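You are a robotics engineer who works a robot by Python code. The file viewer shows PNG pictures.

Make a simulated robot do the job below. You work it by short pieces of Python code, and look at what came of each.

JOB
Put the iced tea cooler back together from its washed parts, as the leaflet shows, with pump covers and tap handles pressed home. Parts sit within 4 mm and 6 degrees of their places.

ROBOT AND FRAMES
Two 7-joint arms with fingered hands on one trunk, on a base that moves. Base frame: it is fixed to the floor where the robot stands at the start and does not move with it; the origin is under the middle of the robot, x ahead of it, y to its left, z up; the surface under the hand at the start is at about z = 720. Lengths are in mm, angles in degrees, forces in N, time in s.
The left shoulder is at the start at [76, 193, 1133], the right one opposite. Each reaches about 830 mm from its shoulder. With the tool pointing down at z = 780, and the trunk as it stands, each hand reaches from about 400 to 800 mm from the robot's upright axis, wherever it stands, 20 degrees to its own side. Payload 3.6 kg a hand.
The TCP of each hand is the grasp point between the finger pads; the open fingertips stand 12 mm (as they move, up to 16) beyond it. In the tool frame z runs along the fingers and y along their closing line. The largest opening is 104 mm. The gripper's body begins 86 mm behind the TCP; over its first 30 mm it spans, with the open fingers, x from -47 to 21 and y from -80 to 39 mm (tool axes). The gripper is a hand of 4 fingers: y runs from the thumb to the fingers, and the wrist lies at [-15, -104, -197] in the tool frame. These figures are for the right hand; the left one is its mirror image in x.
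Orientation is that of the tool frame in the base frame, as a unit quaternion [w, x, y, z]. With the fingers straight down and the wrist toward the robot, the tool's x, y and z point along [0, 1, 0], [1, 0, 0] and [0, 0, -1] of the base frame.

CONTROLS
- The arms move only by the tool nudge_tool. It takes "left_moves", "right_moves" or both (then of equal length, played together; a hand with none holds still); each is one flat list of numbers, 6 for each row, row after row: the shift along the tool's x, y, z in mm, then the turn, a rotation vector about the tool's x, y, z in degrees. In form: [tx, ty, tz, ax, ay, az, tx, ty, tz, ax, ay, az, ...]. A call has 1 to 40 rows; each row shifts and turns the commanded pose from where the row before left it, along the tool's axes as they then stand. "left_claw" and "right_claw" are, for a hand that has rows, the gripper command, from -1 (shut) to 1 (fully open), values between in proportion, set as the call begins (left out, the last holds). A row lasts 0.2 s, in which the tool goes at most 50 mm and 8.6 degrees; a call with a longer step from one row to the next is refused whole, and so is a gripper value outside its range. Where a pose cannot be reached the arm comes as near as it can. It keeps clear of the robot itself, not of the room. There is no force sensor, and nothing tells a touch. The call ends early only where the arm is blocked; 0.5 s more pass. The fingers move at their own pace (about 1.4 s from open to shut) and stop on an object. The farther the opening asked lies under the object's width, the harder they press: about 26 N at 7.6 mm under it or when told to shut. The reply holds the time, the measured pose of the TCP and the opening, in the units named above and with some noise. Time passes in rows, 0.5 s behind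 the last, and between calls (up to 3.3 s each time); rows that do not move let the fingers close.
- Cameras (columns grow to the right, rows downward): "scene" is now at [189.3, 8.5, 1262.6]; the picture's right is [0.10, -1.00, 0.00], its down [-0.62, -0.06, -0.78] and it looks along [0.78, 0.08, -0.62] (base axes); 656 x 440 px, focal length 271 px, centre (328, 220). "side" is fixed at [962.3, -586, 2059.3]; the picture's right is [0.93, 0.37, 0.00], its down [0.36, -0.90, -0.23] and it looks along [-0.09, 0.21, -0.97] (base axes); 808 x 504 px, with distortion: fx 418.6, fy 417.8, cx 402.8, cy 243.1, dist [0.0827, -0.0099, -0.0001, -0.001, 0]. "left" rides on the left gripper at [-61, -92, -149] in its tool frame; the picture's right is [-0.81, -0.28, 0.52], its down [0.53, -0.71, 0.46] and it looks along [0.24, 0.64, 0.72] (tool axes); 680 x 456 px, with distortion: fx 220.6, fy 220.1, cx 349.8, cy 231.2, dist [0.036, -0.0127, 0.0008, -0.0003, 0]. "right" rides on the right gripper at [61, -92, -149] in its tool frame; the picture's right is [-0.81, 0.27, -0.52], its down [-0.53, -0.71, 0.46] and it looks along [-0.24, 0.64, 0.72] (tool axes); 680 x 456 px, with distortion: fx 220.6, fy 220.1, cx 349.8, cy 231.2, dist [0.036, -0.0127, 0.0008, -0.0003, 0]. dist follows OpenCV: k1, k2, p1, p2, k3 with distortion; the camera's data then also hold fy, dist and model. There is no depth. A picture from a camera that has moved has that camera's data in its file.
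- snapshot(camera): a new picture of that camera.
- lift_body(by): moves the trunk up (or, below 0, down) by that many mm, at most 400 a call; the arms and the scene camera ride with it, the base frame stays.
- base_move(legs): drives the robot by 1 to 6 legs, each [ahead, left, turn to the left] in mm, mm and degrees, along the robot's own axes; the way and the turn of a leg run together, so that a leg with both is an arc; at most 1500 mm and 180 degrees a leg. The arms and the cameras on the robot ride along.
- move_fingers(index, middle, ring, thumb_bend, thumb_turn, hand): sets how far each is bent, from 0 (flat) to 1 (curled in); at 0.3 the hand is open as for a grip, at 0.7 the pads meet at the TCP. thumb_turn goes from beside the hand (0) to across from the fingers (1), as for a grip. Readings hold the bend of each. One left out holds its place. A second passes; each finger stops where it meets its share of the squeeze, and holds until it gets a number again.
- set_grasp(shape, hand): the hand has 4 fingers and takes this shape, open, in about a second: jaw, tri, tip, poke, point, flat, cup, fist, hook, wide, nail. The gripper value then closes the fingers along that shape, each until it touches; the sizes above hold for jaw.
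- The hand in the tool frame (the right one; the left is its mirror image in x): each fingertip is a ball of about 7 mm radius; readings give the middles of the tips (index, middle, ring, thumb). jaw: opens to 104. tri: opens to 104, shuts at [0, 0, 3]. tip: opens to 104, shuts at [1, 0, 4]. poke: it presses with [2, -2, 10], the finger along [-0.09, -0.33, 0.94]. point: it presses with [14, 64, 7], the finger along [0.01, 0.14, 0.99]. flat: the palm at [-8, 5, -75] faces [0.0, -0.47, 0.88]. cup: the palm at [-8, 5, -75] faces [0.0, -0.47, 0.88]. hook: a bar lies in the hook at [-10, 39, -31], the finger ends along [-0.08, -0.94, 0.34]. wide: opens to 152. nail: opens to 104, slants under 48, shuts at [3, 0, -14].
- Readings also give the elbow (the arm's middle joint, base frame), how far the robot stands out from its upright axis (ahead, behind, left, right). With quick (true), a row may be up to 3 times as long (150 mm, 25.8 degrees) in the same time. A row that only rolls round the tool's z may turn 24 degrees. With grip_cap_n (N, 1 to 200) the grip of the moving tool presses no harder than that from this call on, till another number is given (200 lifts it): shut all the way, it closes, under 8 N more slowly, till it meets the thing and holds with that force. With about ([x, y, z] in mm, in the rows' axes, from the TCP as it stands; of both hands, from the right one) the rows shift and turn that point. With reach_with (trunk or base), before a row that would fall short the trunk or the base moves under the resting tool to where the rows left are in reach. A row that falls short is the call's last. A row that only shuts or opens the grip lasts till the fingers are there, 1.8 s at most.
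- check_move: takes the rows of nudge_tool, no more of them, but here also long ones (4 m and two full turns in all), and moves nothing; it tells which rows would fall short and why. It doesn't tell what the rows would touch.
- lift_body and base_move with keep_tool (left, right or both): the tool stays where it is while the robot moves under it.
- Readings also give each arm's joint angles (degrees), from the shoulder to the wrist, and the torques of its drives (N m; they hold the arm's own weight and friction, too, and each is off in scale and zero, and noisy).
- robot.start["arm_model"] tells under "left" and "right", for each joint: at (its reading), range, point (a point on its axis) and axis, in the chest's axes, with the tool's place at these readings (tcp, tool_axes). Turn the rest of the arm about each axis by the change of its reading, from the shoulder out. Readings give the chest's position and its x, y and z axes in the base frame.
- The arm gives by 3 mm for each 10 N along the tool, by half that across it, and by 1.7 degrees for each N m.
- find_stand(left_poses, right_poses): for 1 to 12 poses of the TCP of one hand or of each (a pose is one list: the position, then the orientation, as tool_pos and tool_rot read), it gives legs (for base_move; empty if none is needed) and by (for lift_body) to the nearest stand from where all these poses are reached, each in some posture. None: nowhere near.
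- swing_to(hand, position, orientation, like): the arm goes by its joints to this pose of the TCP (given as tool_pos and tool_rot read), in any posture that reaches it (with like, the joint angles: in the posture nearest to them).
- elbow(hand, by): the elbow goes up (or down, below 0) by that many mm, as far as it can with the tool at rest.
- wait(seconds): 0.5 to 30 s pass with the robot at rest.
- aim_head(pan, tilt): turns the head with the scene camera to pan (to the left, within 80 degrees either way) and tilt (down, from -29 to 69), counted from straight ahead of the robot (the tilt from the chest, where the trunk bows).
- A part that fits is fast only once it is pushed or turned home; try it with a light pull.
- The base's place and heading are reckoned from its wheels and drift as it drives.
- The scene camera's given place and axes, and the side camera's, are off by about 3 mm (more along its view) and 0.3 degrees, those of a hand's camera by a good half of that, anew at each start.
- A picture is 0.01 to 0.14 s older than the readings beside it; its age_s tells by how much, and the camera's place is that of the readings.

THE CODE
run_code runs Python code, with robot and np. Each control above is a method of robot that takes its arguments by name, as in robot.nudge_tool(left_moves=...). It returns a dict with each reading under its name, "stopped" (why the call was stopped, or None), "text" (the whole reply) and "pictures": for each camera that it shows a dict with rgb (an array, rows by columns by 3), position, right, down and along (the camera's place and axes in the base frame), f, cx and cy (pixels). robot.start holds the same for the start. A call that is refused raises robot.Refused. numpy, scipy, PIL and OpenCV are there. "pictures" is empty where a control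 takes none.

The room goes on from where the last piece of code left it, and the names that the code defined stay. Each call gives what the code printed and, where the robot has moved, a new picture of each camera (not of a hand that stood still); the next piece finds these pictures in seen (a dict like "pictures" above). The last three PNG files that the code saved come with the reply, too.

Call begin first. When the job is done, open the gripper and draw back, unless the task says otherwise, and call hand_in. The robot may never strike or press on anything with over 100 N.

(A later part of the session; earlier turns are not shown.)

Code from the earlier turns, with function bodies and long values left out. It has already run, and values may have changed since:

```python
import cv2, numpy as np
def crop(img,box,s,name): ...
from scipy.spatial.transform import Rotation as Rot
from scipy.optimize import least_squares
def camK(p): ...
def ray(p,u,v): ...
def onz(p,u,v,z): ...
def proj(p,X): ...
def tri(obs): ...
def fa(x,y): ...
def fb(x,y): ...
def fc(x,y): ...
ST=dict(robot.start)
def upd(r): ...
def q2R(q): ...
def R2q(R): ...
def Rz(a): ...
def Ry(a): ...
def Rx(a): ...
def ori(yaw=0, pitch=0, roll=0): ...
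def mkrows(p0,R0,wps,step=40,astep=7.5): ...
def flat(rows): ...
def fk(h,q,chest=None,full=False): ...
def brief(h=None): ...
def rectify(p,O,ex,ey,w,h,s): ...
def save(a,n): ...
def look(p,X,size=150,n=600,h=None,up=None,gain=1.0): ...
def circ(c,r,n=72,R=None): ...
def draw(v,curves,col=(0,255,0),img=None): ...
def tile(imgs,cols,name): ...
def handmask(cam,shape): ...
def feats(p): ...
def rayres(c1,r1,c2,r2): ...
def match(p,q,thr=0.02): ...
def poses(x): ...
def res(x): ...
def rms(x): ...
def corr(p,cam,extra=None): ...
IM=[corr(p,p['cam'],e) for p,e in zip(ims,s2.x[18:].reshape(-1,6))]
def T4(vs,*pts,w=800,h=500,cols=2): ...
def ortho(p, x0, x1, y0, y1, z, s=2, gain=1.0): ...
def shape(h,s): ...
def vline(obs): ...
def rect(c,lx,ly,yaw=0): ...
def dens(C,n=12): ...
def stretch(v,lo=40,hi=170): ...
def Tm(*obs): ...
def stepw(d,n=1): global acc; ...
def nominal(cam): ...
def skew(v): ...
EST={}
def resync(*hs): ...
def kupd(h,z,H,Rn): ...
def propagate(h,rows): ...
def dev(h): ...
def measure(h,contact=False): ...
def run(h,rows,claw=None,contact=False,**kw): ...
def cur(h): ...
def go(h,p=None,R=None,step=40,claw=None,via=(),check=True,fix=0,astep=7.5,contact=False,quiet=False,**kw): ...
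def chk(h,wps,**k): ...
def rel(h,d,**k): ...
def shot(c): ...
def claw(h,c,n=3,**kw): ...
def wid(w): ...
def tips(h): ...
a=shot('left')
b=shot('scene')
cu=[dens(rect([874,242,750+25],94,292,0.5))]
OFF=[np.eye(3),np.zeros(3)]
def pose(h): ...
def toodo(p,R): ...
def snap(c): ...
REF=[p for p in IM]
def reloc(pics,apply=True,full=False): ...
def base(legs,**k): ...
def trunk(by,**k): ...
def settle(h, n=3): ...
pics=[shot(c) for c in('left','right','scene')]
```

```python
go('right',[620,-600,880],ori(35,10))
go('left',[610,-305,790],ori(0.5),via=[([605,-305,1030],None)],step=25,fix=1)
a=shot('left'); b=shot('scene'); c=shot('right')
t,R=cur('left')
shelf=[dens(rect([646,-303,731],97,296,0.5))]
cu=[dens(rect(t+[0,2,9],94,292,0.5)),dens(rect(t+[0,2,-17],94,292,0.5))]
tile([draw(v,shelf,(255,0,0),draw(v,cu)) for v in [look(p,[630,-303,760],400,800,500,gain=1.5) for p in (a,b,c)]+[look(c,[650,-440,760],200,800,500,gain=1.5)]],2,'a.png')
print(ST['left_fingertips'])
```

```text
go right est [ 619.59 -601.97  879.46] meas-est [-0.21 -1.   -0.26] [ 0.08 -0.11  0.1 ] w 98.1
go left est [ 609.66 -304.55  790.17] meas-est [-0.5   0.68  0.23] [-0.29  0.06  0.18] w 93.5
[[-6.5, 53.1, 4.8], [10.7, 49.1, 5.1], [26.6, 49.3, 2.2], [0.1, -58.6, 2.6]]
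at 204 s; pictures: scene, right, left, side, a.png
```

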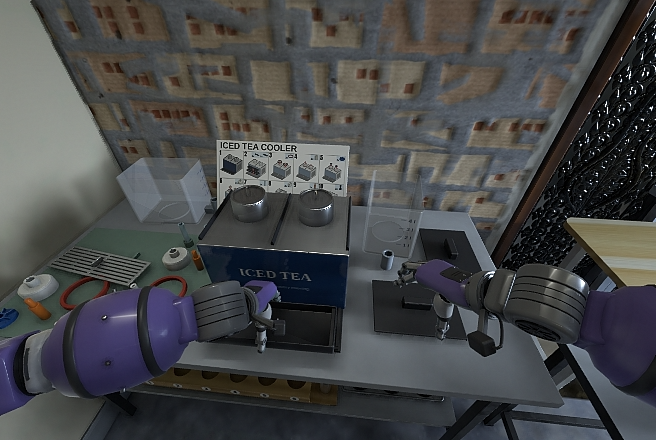

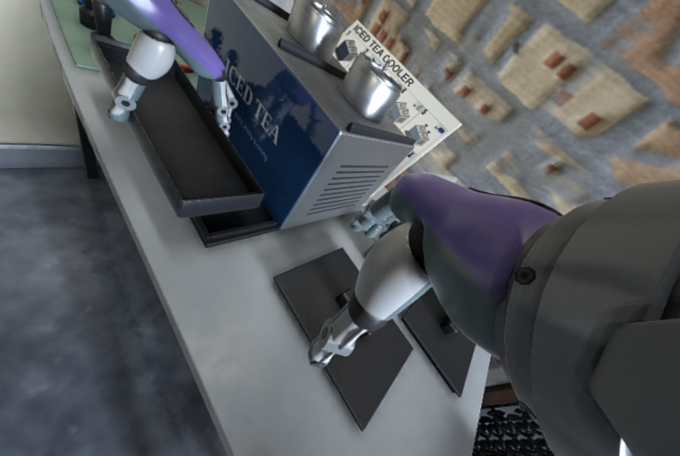

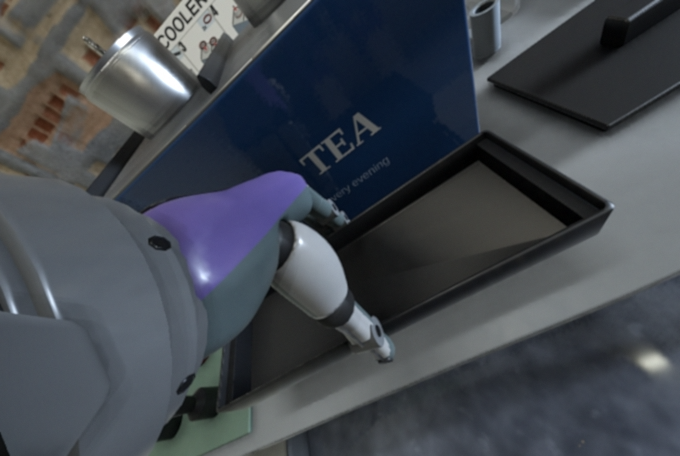

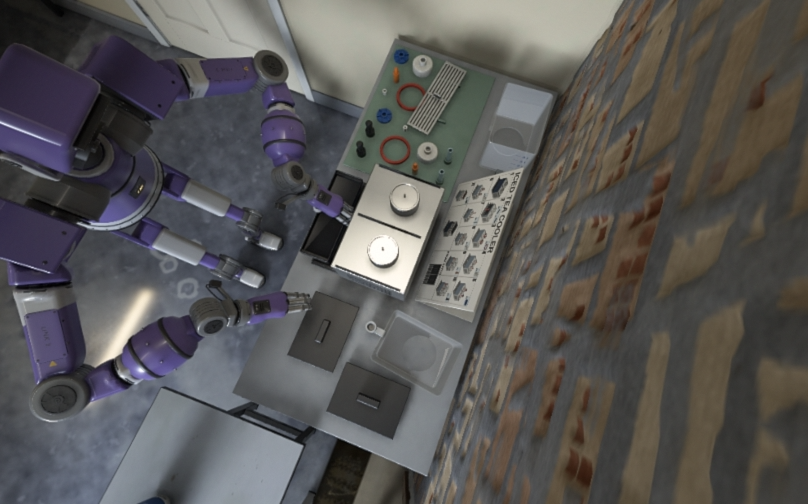

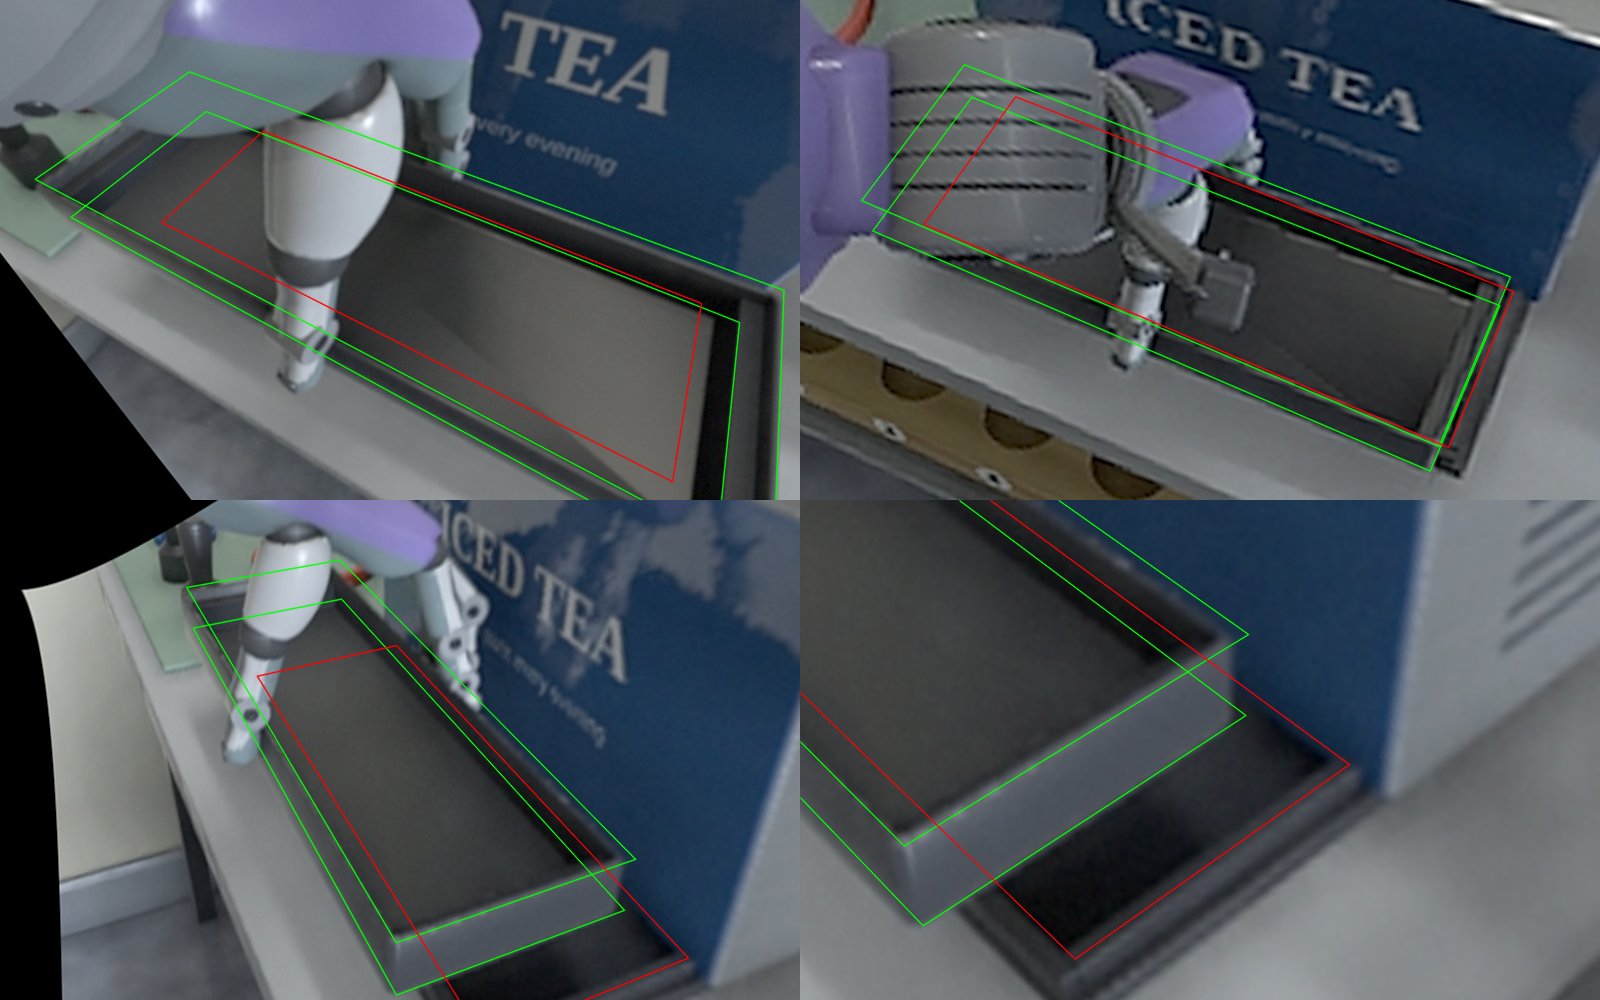

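```python
go('left',[617,-305.5,762],ori(0.5),step=10)
go('left',[617,-305.5,749.5],ori(0.5),step=4,contact=True)
claw('left',1,4,contact=True)
print(ST['left_fingertips'])
rel('left',[0,0,60],step=12)
shape('left','tip')
a=shot('left'); b=shot('scene'); c=shot('right')
cu=[dens(rect([614,-303.5,757],94,292,0.5))]
tile([draw(v,shelf,(255,0,0),draw(v,cu)) for v in [look(p,[630,-303,760],400,800,500,gain=1.5) for p in (a,b,c)]+[look(c,[620,-440,745],200,800,500,gain=1.5)]],2,'a.png')
RP=Ry(-25)@ori(-89.5,0)
print(chk('left',[([560,-303,830],ori(0)),([545,-303,830],RP),([545,-303,747],RP),([592,-303,747],RP)]))
```

```text
go left est [ 617.11 -306.01  761.75] meas-est [ 0.15 -1.27 -0.65] [ 0.21 -0.2   0.15] w 93.5
go left est [ 617.  -305.5  749.5] meas-est [1.76 0.12 4.  ] [ 0.08 -0.24  0.09] w 93.5
[[-5.4, 56.4, 3.7], [12.9, 52.8, 4.7], [27.3, 54.0, 0.6], [0.2, -62.7, -0.6]]
go left est [ 616.9  -305.29  809.55] meas-est [-0.14  0.32  0.05] [ 0.19 -0.19  0.2 ] w 104.0
every row is in reach
left fingertips at the last pose, as now bent (base frame): [[596.0, -354.0, 746.0], [583.0, -292.0, 794.0], [594.0, -289.0, 808.0], [595.0, -237.0, 746.0]]
at 214 s; pictures: scene, left, side, a.png
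```

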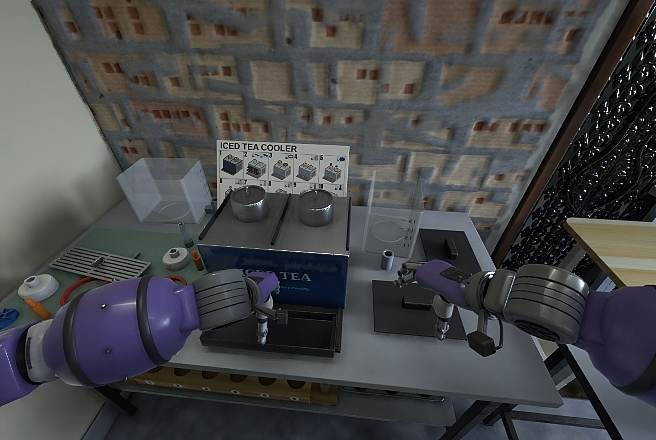

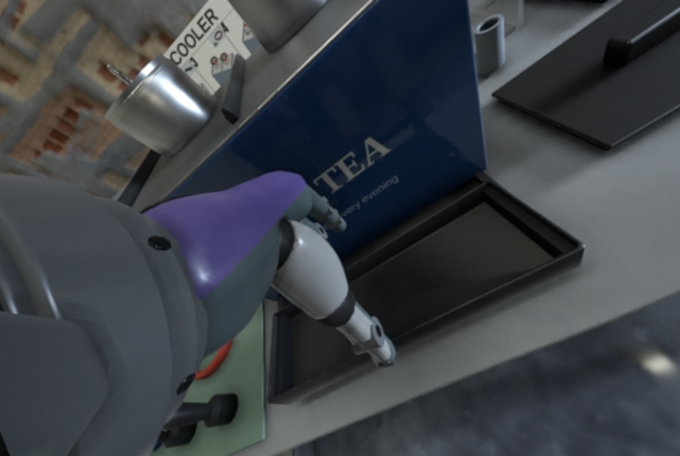

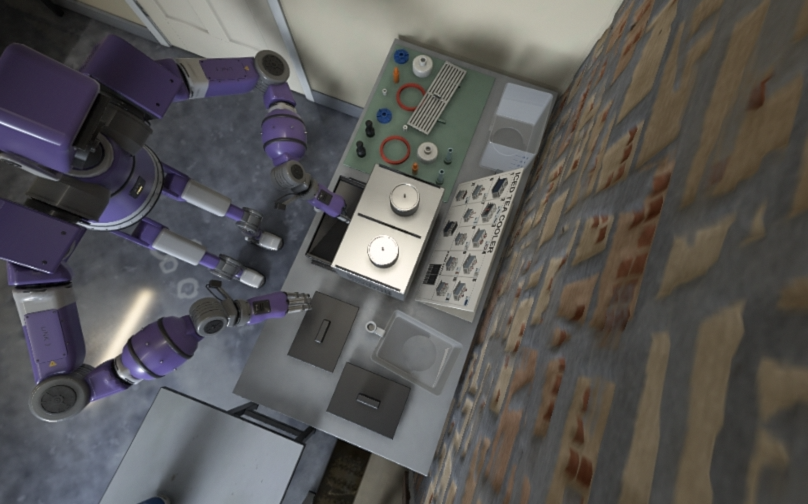

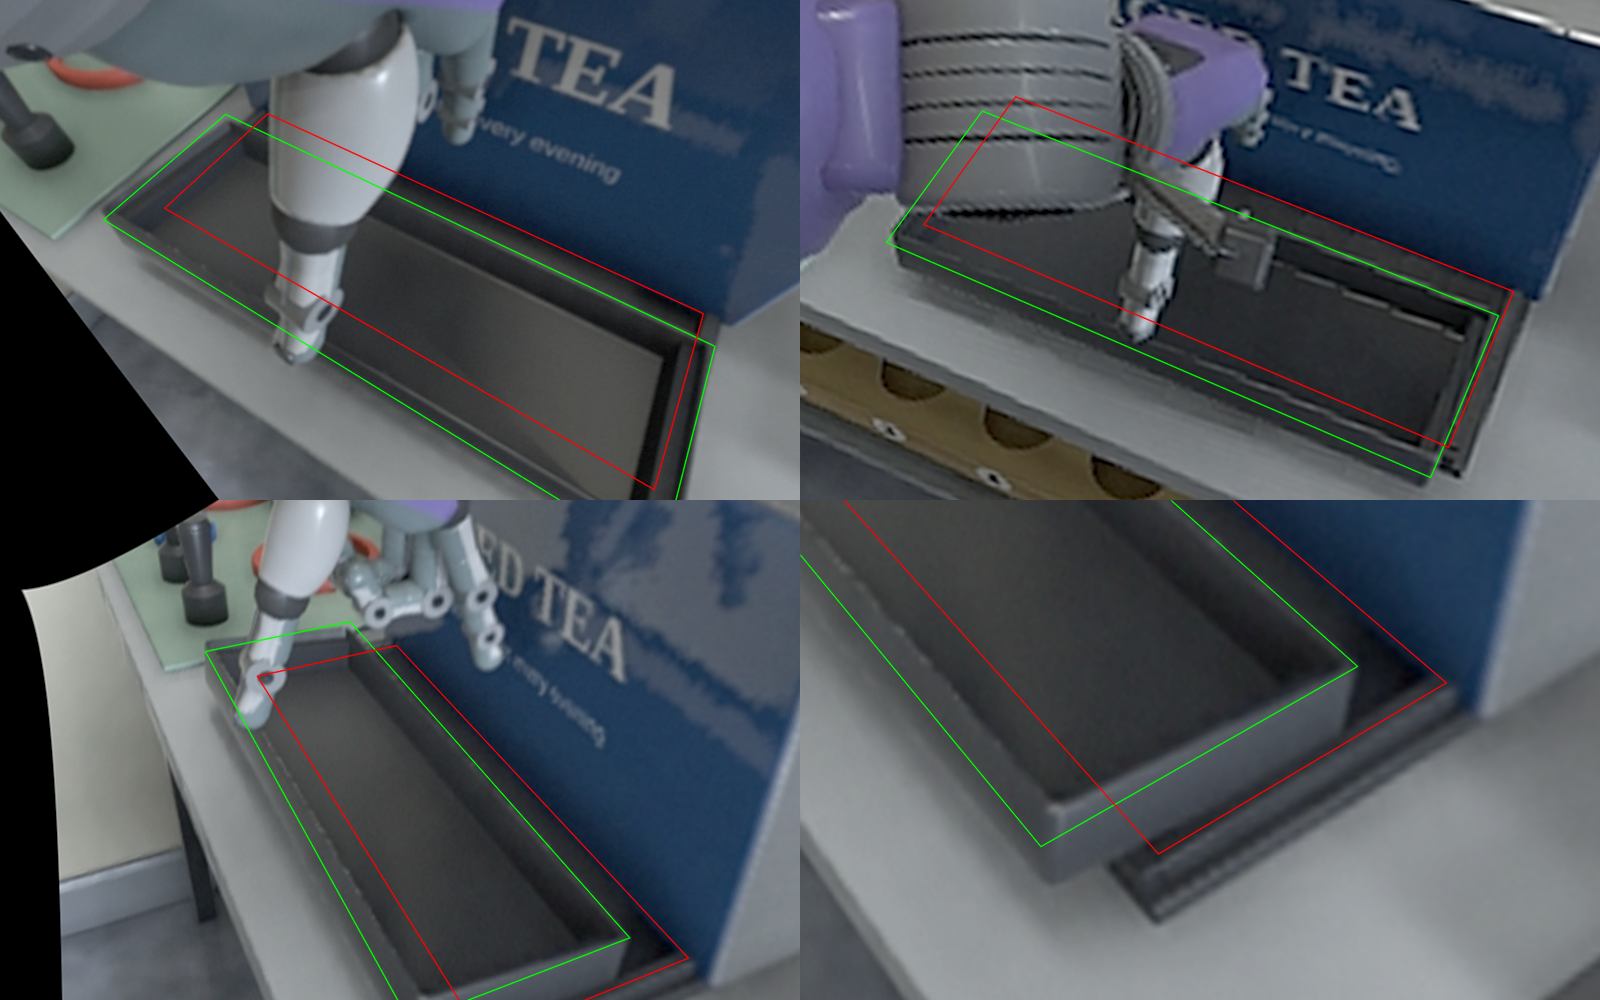

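```python
go('left',[545,-308,830],RP,via=[([570,-303,830],ori(0))])
go('left',[545,-308,751],RP,step=20,fix=1)
print(tips('left'))
go('left',[580,-308,751],RP,step=4,contact=True)
c1=shot('right')
go('left',[590,-308,751],RP,step=2,contact=True)
print(tips('left'))
a=shot('left'); b=shot('scene'); c=shot('right')
cu=[dens(rect([646,-303.5,755],94,292,0.5))]
tile([draw(v,cu) for v in [look(p,[630,-303,760],400,800,500,gain=1.5) for p in (a,b)]+[look(p,[620,-440,745],200,800,500,gain=1.5) for p in(c1,c)]],2,'a.png')
```

```text
go left est [ 546.06 -307.66  829.39] meas-est [ 0.5   0.15 -0.29] [-0.05  0.17 -0.12] w 97.8
go left est [ 545.38 -307.62  751.03] meas-est [0.68 0.71 0.06] [-0.   -0.05 -0.06] w 97.8
[[ 547.06 -365.61  749.29]
 [ 534.32 -303.24  796.86]
 [ 544.3  -300.61  810.9 ]
 [ 545.55 -249.02  748.79]]
go left est [ 580. -308.  751.] meas-est [ 0.65 -1.74  0.7 ] [ 0.03 -0.07 -0.2 ] w 97.8
go left est [ 590. -308.  751.] meas-est [-0.05 -1.65  0.8 ] [ 0.03 -0.07 -0.2 ] w 97.8
[[ 591.7  -366.    749.26]
 [ 578.96 -303.62  796.83]
 [ 588.94 -300.99  810.86]
 [ 590.38 -248.3   749.19]]
at 226 s; pictures: scene, left, side, a.png
```

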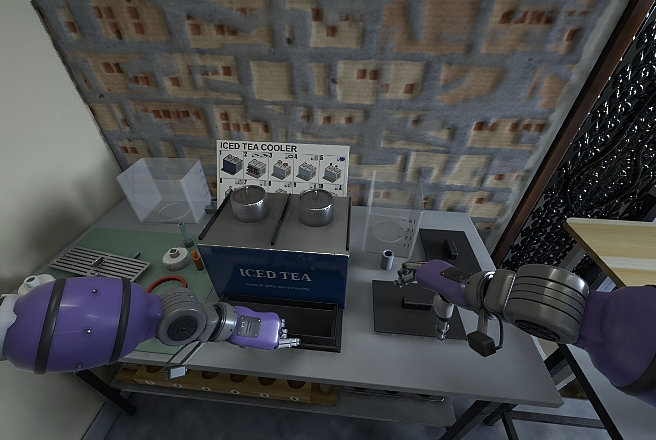

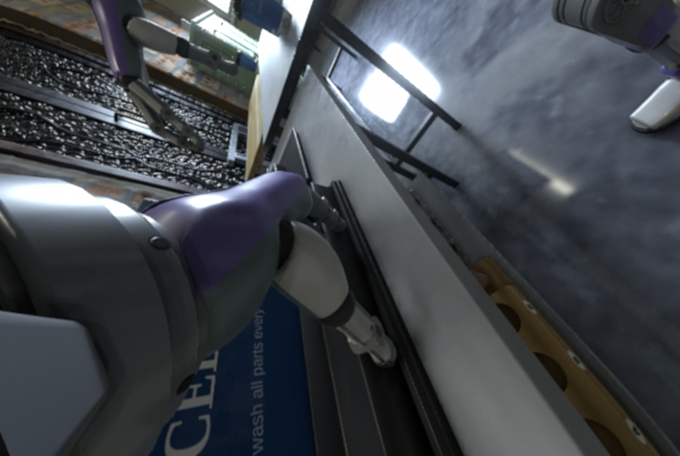

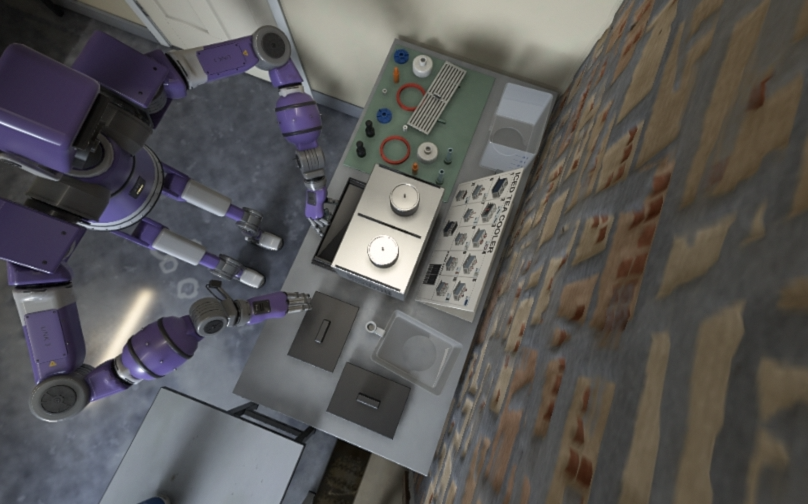

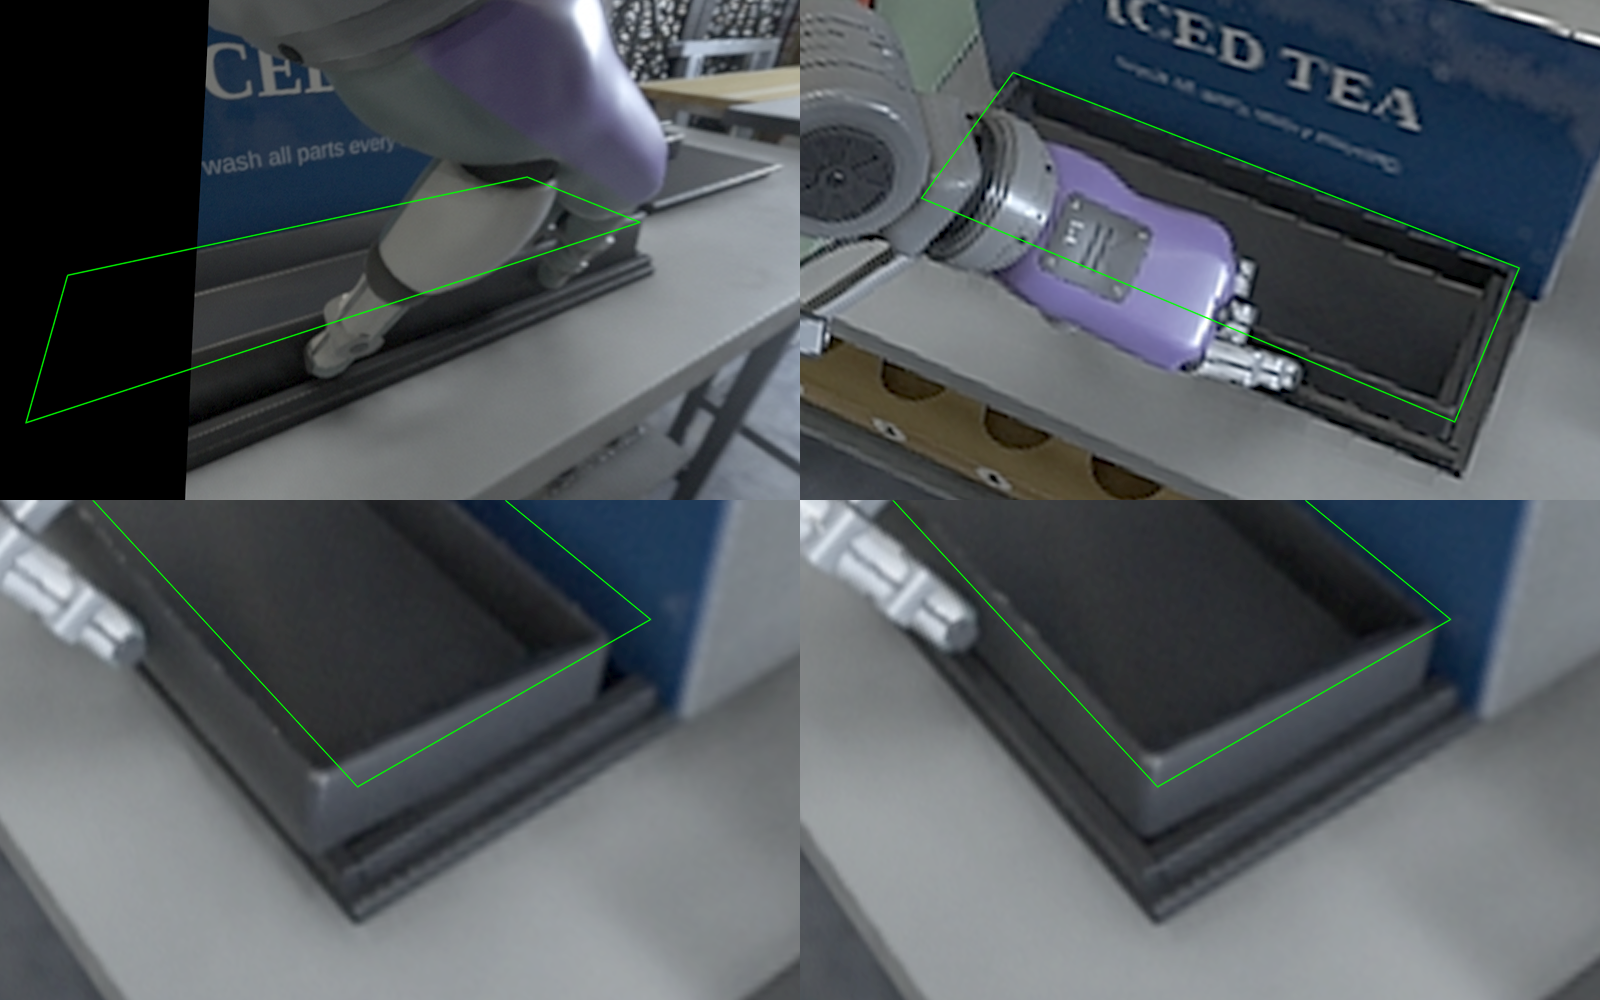

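```python
go('left',[593,-308,751],RP,step=1.5,contact=True)
print(tips('left'))
a=shot('left'); b=shot('scene'); c=shot('right')
tile([draw(v,cu) for v in [look(p,[630,-303,760],400,800,500,gain=1.5) for p in (a,b)]+[look(c,[620,-440,745],200,800,500,gain=1.5),look(c,[620,-200,745],200,800,500,gain=1.5)]],2,'a.png')
```

```text
go left est [ 593. -308.  751.] meas-est [-0.84 -0.15  2.2 ] [ 0.11  0.04 -0.06] w 97.8
[[ 594.7  -366.    749.26]
 [ 581.96 -303.62  796.83]
 [ 591.94 -300.99  810.86]
 [ 592.76 -249.01  749.12]]
at 229 s; pictures: scene, side, a.png
```

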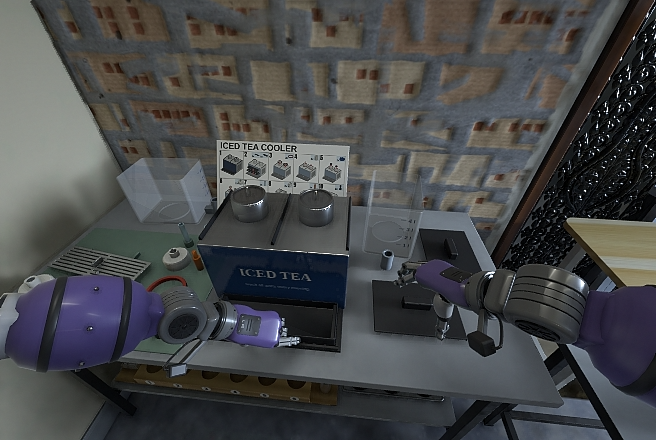

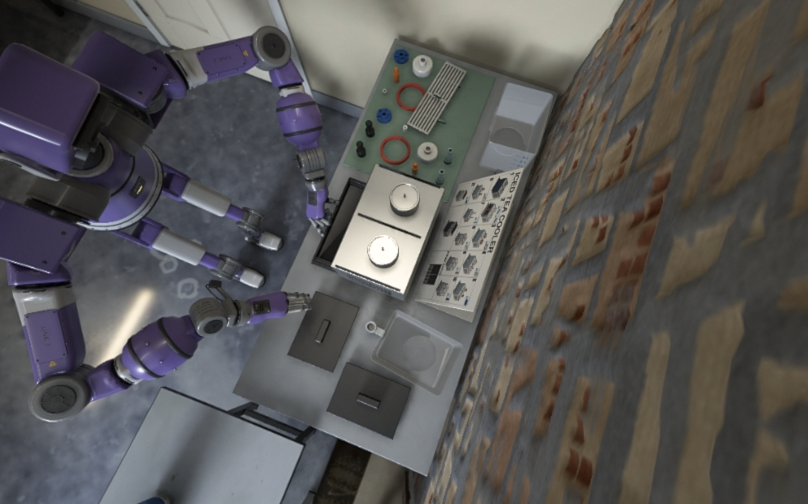

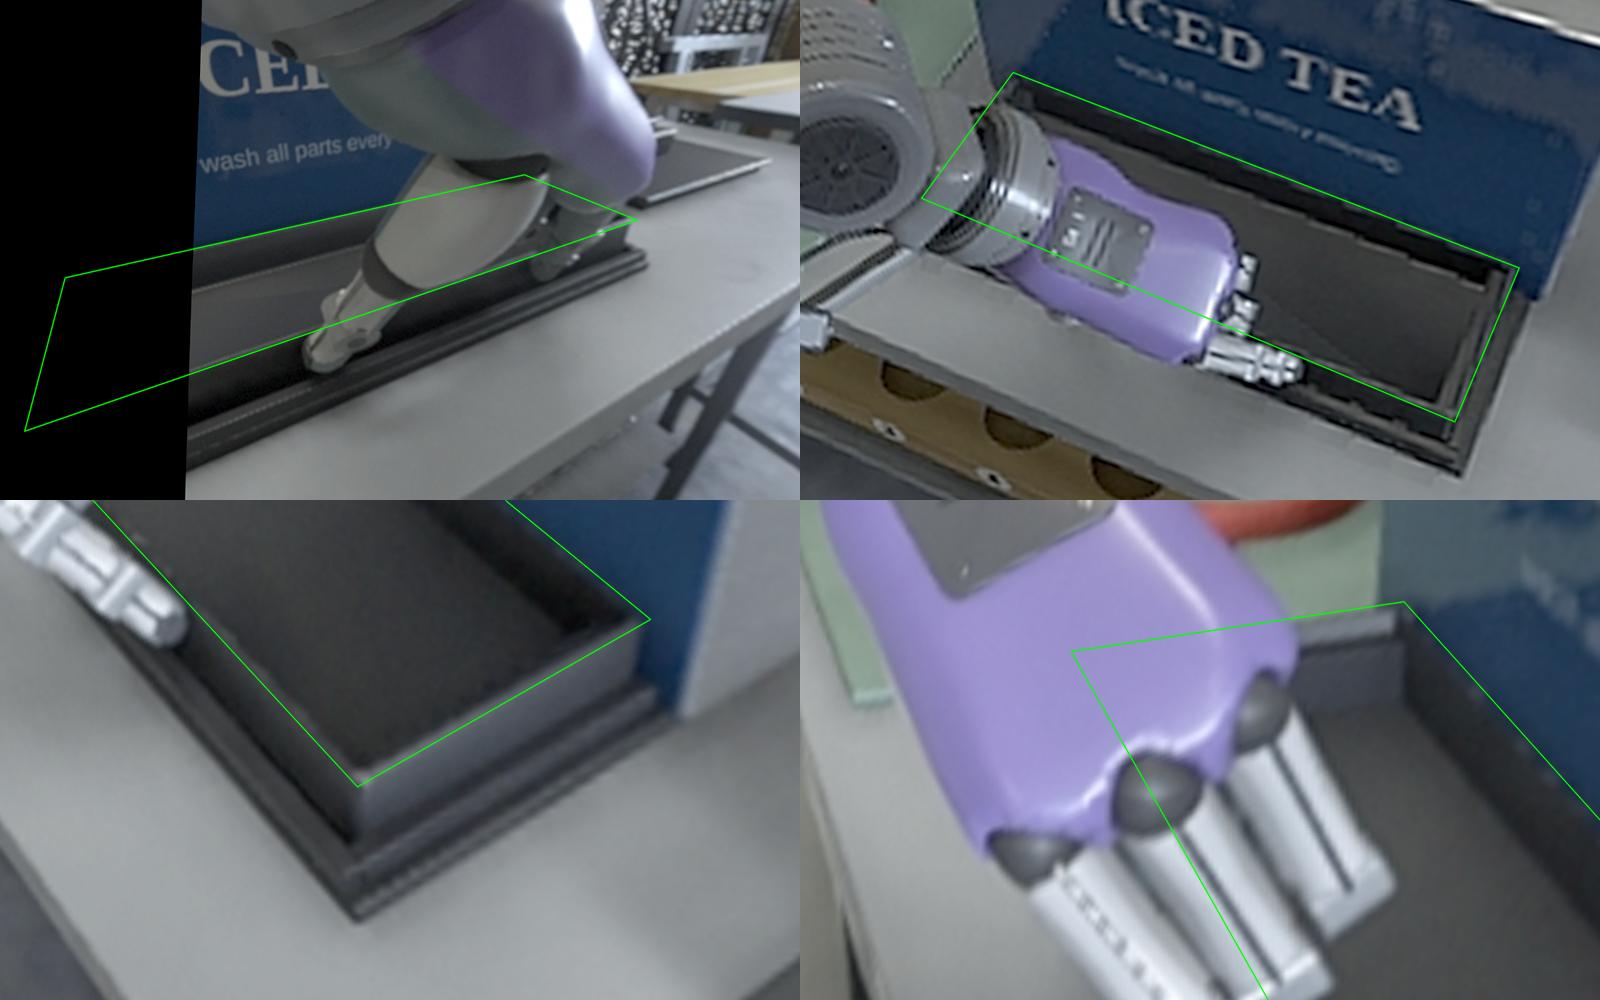

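```python
go('left',[560,-308,753],RP,step=8)
go('left',[560,-308,850],RP,step=25)
go('left',[600,-170,880],ori(-20,0))
a=shot('left'); b=shot('scene'); c=shot('right')
tile([draw(v,cu) for v in [look(a,[640,-303,760],400,800,500,gain=1.5),look(b,[640,-303,760],400,800,500,gain=1.5),look(c,[630,-440,745],200,800,500,gain=1.5),look(c,[630,-200,745],200,800,500,gain=1.5)]],2,'a.png')
tile([ortho(p,560,720,-480,-120,755,2.2,1.7) for p in (a,b,c,shot('side'))],2,'b.png')
```

```text
go left est [ 560.24 -307.71  753.65] meas-est [0.31 0.39 0.85] [ 0.02 -0.05 -0.14] w 91.0
go left est [ 559.6  -307.13  850.6 ] meas-est [-0.44  1.01  0.7 ] [ 0.03 -0.04 -0.14] w 91.0
go left est [ 599.28 -170.74  881.  ] meas-est [-0.29 -0.32  0.4 ] [0.09 0.07 0.08] w 91.0
at 238 s; pictures: scene, left, side, a.png, b.png
```

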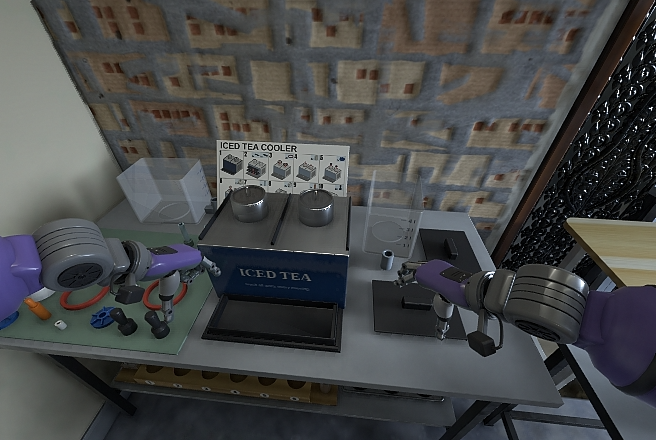

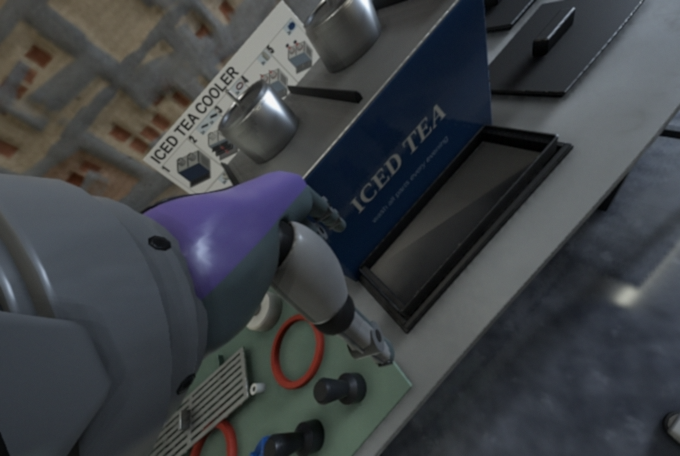

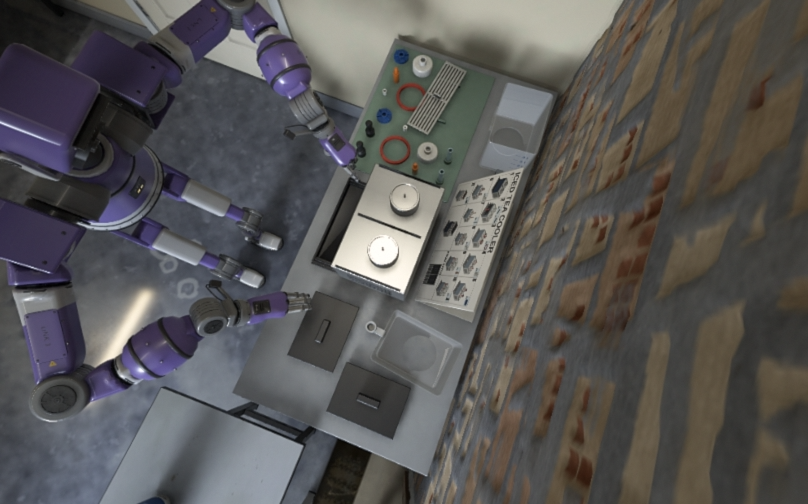

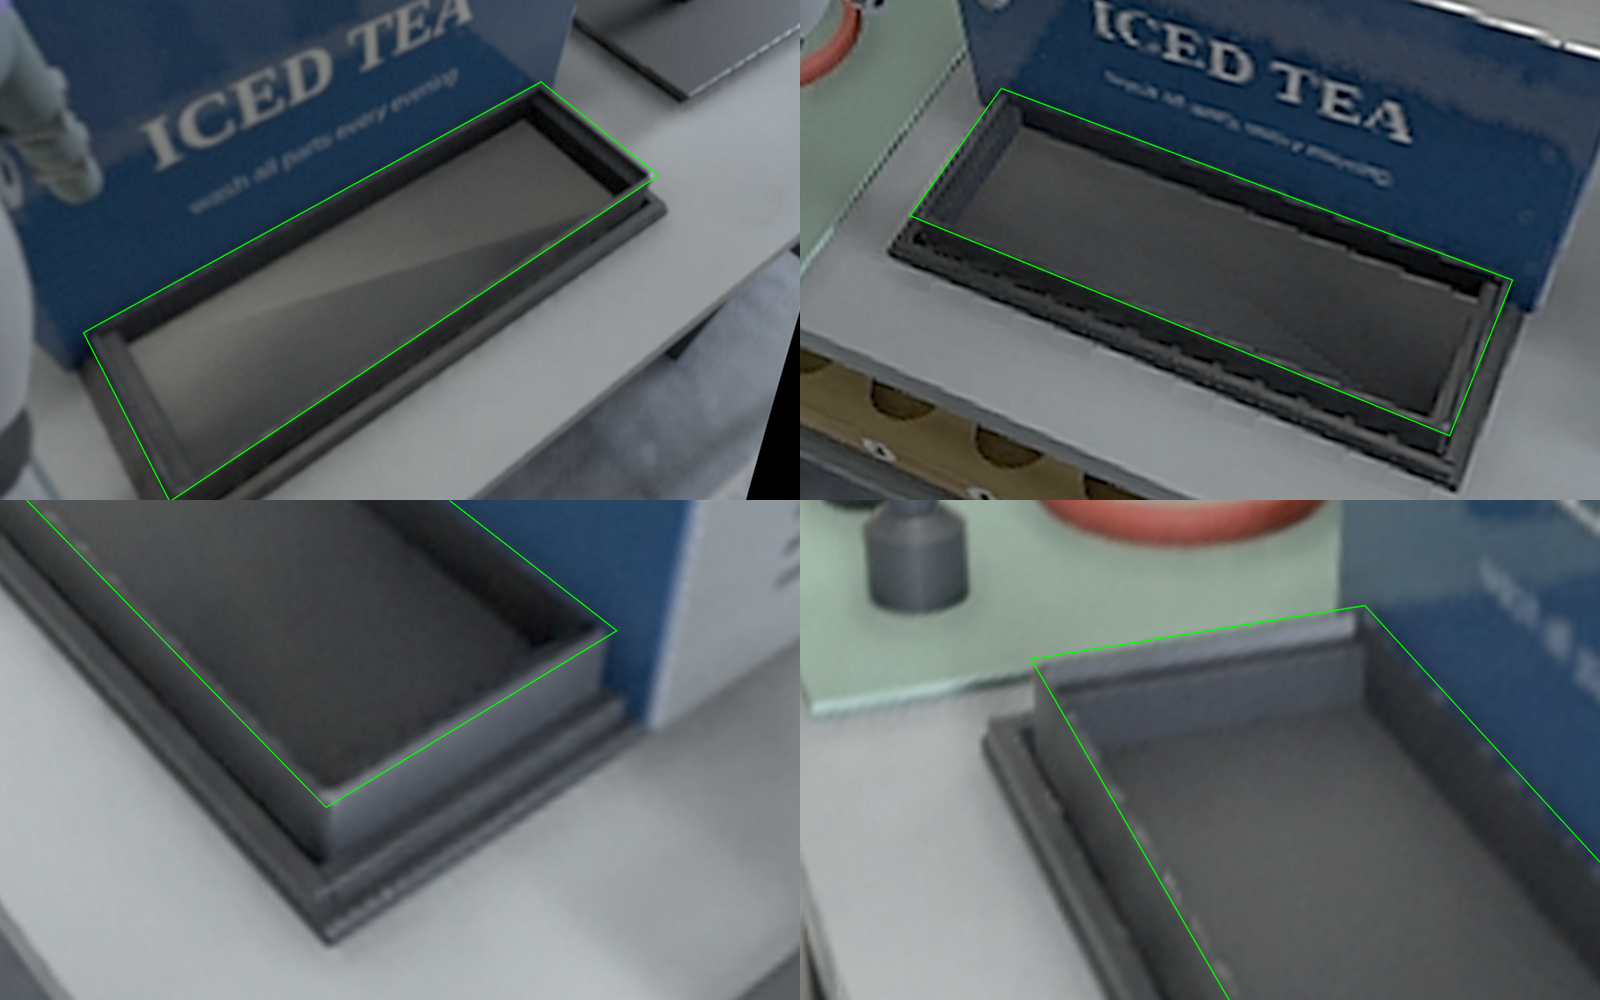

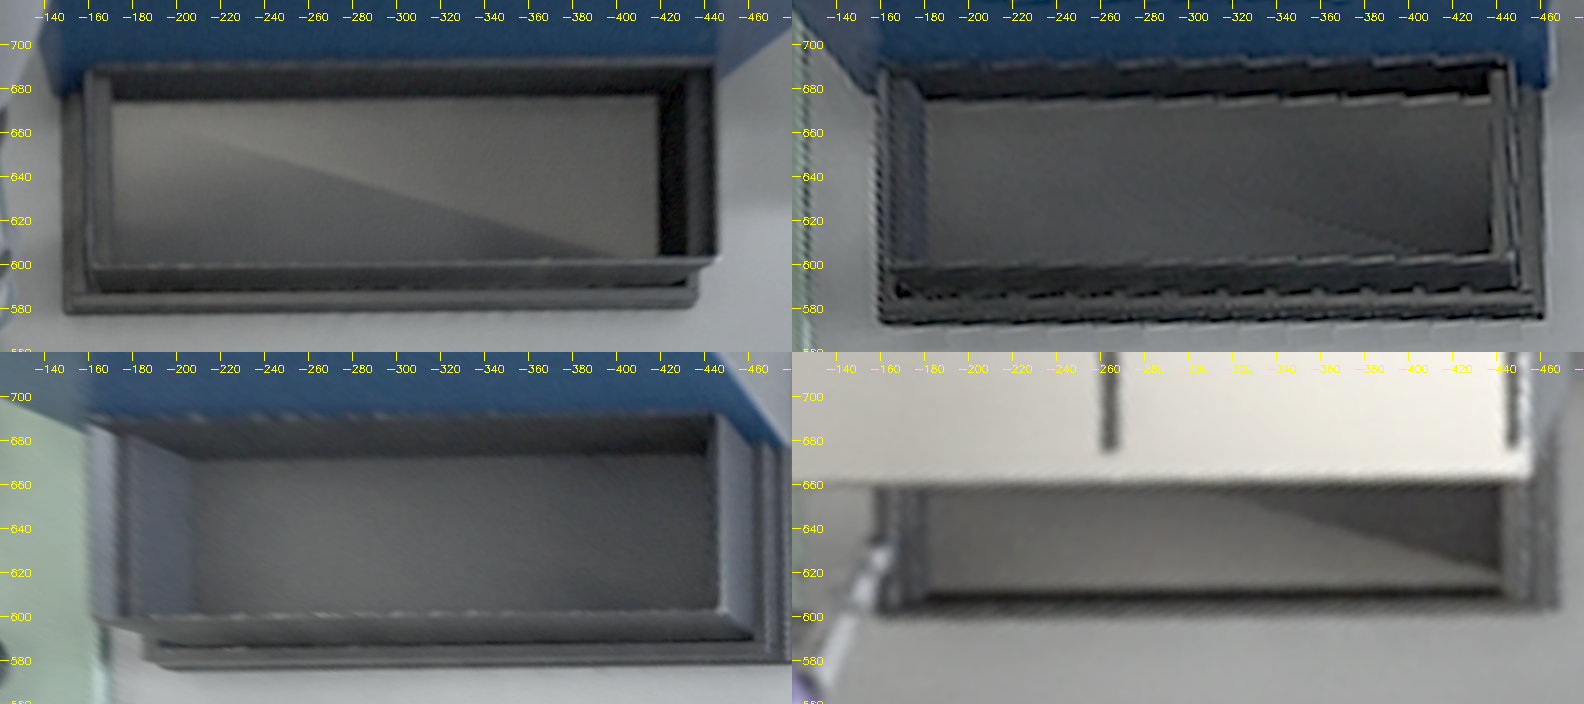

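```python
go('right',[600,-750,1080],ori(0,0))
go('left',[660,-150,1060],ori(0,0),via=[([600,-170,1060],None)])
shape('left','tri')
def where():
    x,y,h=ST['robot x, y, heading']; p=OFF[0]@np.array([x,y,0])+OFF[1]
    return p[0],p[1],h+np.degrees(np.arctan2(OFF[0][1,0],OFF[0][0,0]))
def drive(x,y,hd=0,first='y',**k):
    x0,y0,h0=where(); d=Rz(-h0)@np.array([x-x0,y-y0,0]); dh=hd-h0
    legs=[[0,d[1],0],[d[0],0,0]] if first=='y' else ([[d[0],0,0],[0,d[1],0]] if first=='x' else [[d[0],d[1],0]])
    legs=[[float(v) for v in l] for l in legs if np.abs(l).max()>3]
    if abs(dh)>1: legs.append([0,0,float(dh)])
    base(legs,**k)
def relocate(cs=('left','right','scene')):
    for h in cs:
        if h in EST: settle(h,2)
    x=reloc([shot(c) for c in cs]); print('where',np.array(where()))
drive(255,-170)
relocate()
go('left',[800,190,900],ori(0,0))
a=shot('left')
go('left',[759,237,850],Rz(-8)@Ry(-9)@ori(-90,4),claw=wid(26))
b=shot('left')
tile([ortho(p,690,830,80,400,z,2.5,1.5) for z in (740.5,753.5) for p in (a,b)],2,'a.png')
```

```text
go right est [ 600.95 -749.29 1081.02] meas-est [0.5  0.33 0.48] [ 0.01 -0.1  -0.13] w 98.1
go left est [ 660.31 -150.14 1058.9 ] meas-est [ 0.19 -0.17 -0.61] [-0.14 -0.06  0.16] w 91.0
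base None [255.5, -168.4, 0.5]
left 3196; right 4064; scene 2390; reloc [ 3.23  4.51 -0.01  0.    0.   -0.12] med px 0.63 0.15
where [ 257.15 -169.12    0.33]
go left est [800.1  191.32 900.04] meas-est [0.14 1.55 0.05] [-0.2   0.06 -0.01] w 94.5
go left est [758.43 236.32 850.27] meas-est [-0.27 -0.31  0.12] [ 0.08 -0.09 -0.2 ] w 26.1
at 262 s; pictures: scene, right, left, side, a.png
```

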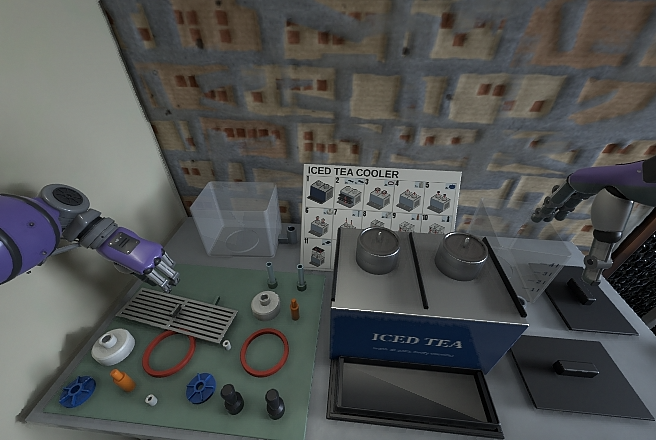

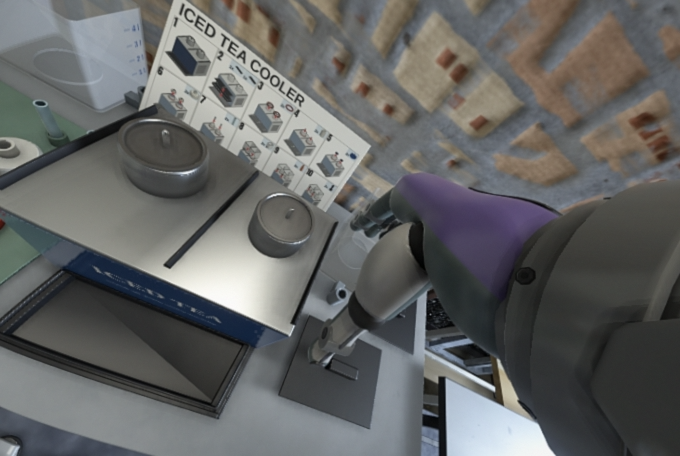

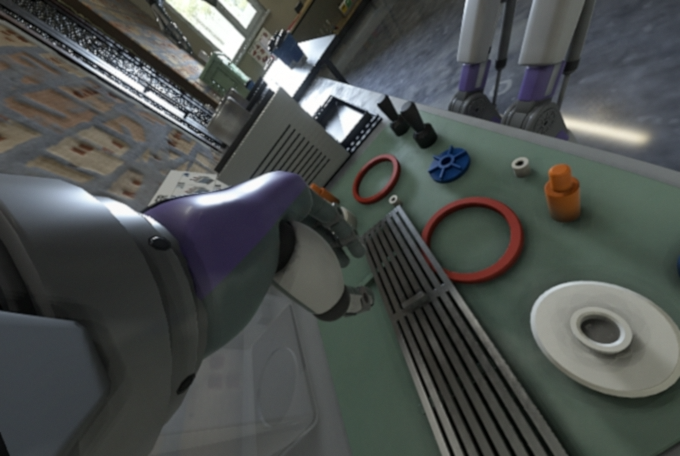

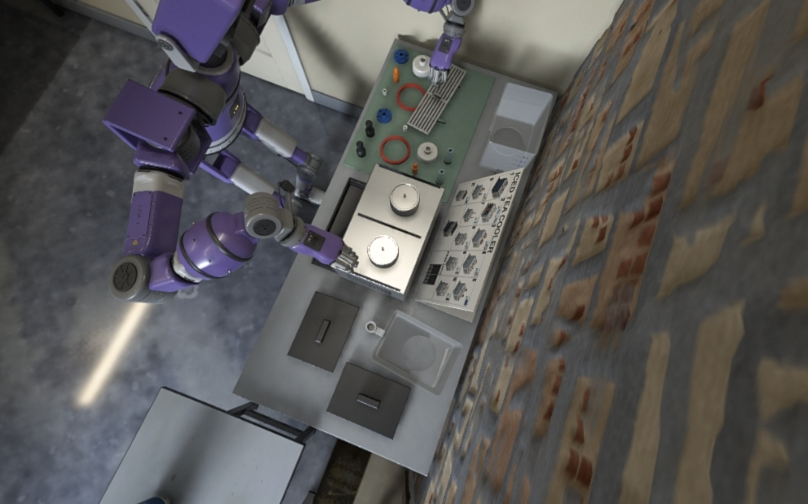

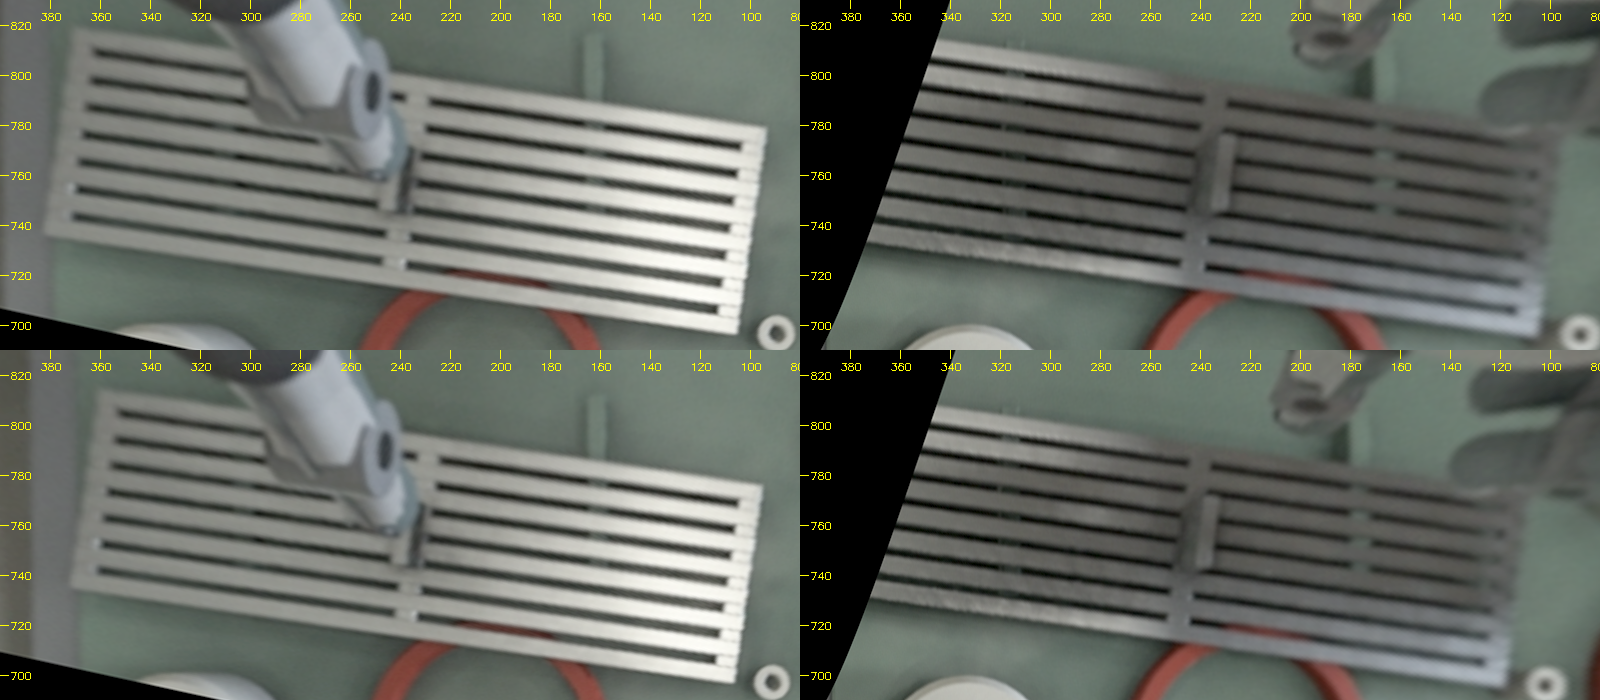

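```python
RG1=Rz(-8.2)@Ry(-9)@ori(-90,4)
go('left',[757.2,237,775],RG1,fix=1,step=25)
print(tips('left'))
go('left',[757.2,237,753],RG1,step=8)
print(tips('left'))
claw('left',-1,6,grip_cap_n=16,contact=True); print(ST['left_gripper_width'],ST['left_fingertips'],dev('left'))
rel('left',[0,0,30],step=4)
print(ST['left_gripper_width'],ST['left_fingertips'])
a=shot('left'); b=shot('scene')
cu=[dens(rect([757.9,238.2,770.5],83,281,-8.2))]
tile([draw(look(p,[758,237,770],380,800,500,gain=1.4),cu) for p in (a,b)],2,'a.png')
```

```text
go left est [757.16 237.01 774.9 ] meas-est [-0.1   0.   -0.21] [ 0.01 -0.02  0.05] w 26.1
[[745.98 217.8  769.97]
 [763.07 215.45 774.21]
 [774.15 245.27 832.15]
 [760.54 257.78 770.53]]
left hand would fall short: row 1 (row 1: the arm is stretched; short by 4.0 mm and 0.0 degrees; the last pose is in reach with the trunk moved by -100.0 mm; with reach_with the robot looks for a place from which the rows are in reach)
left fingertips at the last pose, as now bent (base frame): [[743.0, 220.0, 748.0], [761.0, 218.0, 751.0], [772.0, 248.0, 810.0], [758.0, 260.0, 748.0]]
Traceback (most recent call last):
  File "code38", line 5, in <module>
    go('left',[757.2,237,753],RG1,step=8)
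    ~~^^^^^^^^^^^^^^^^^^^^^^^^^^^^^^^^^^^
  File "code27", line 48, in go
    print(t); raise RuntimeError('short')
              ^^^^^^^^^^^^^^^^^^^^^^^^^^^
RuntimeError: short
at 266 s; pictures: scene, left, side
```

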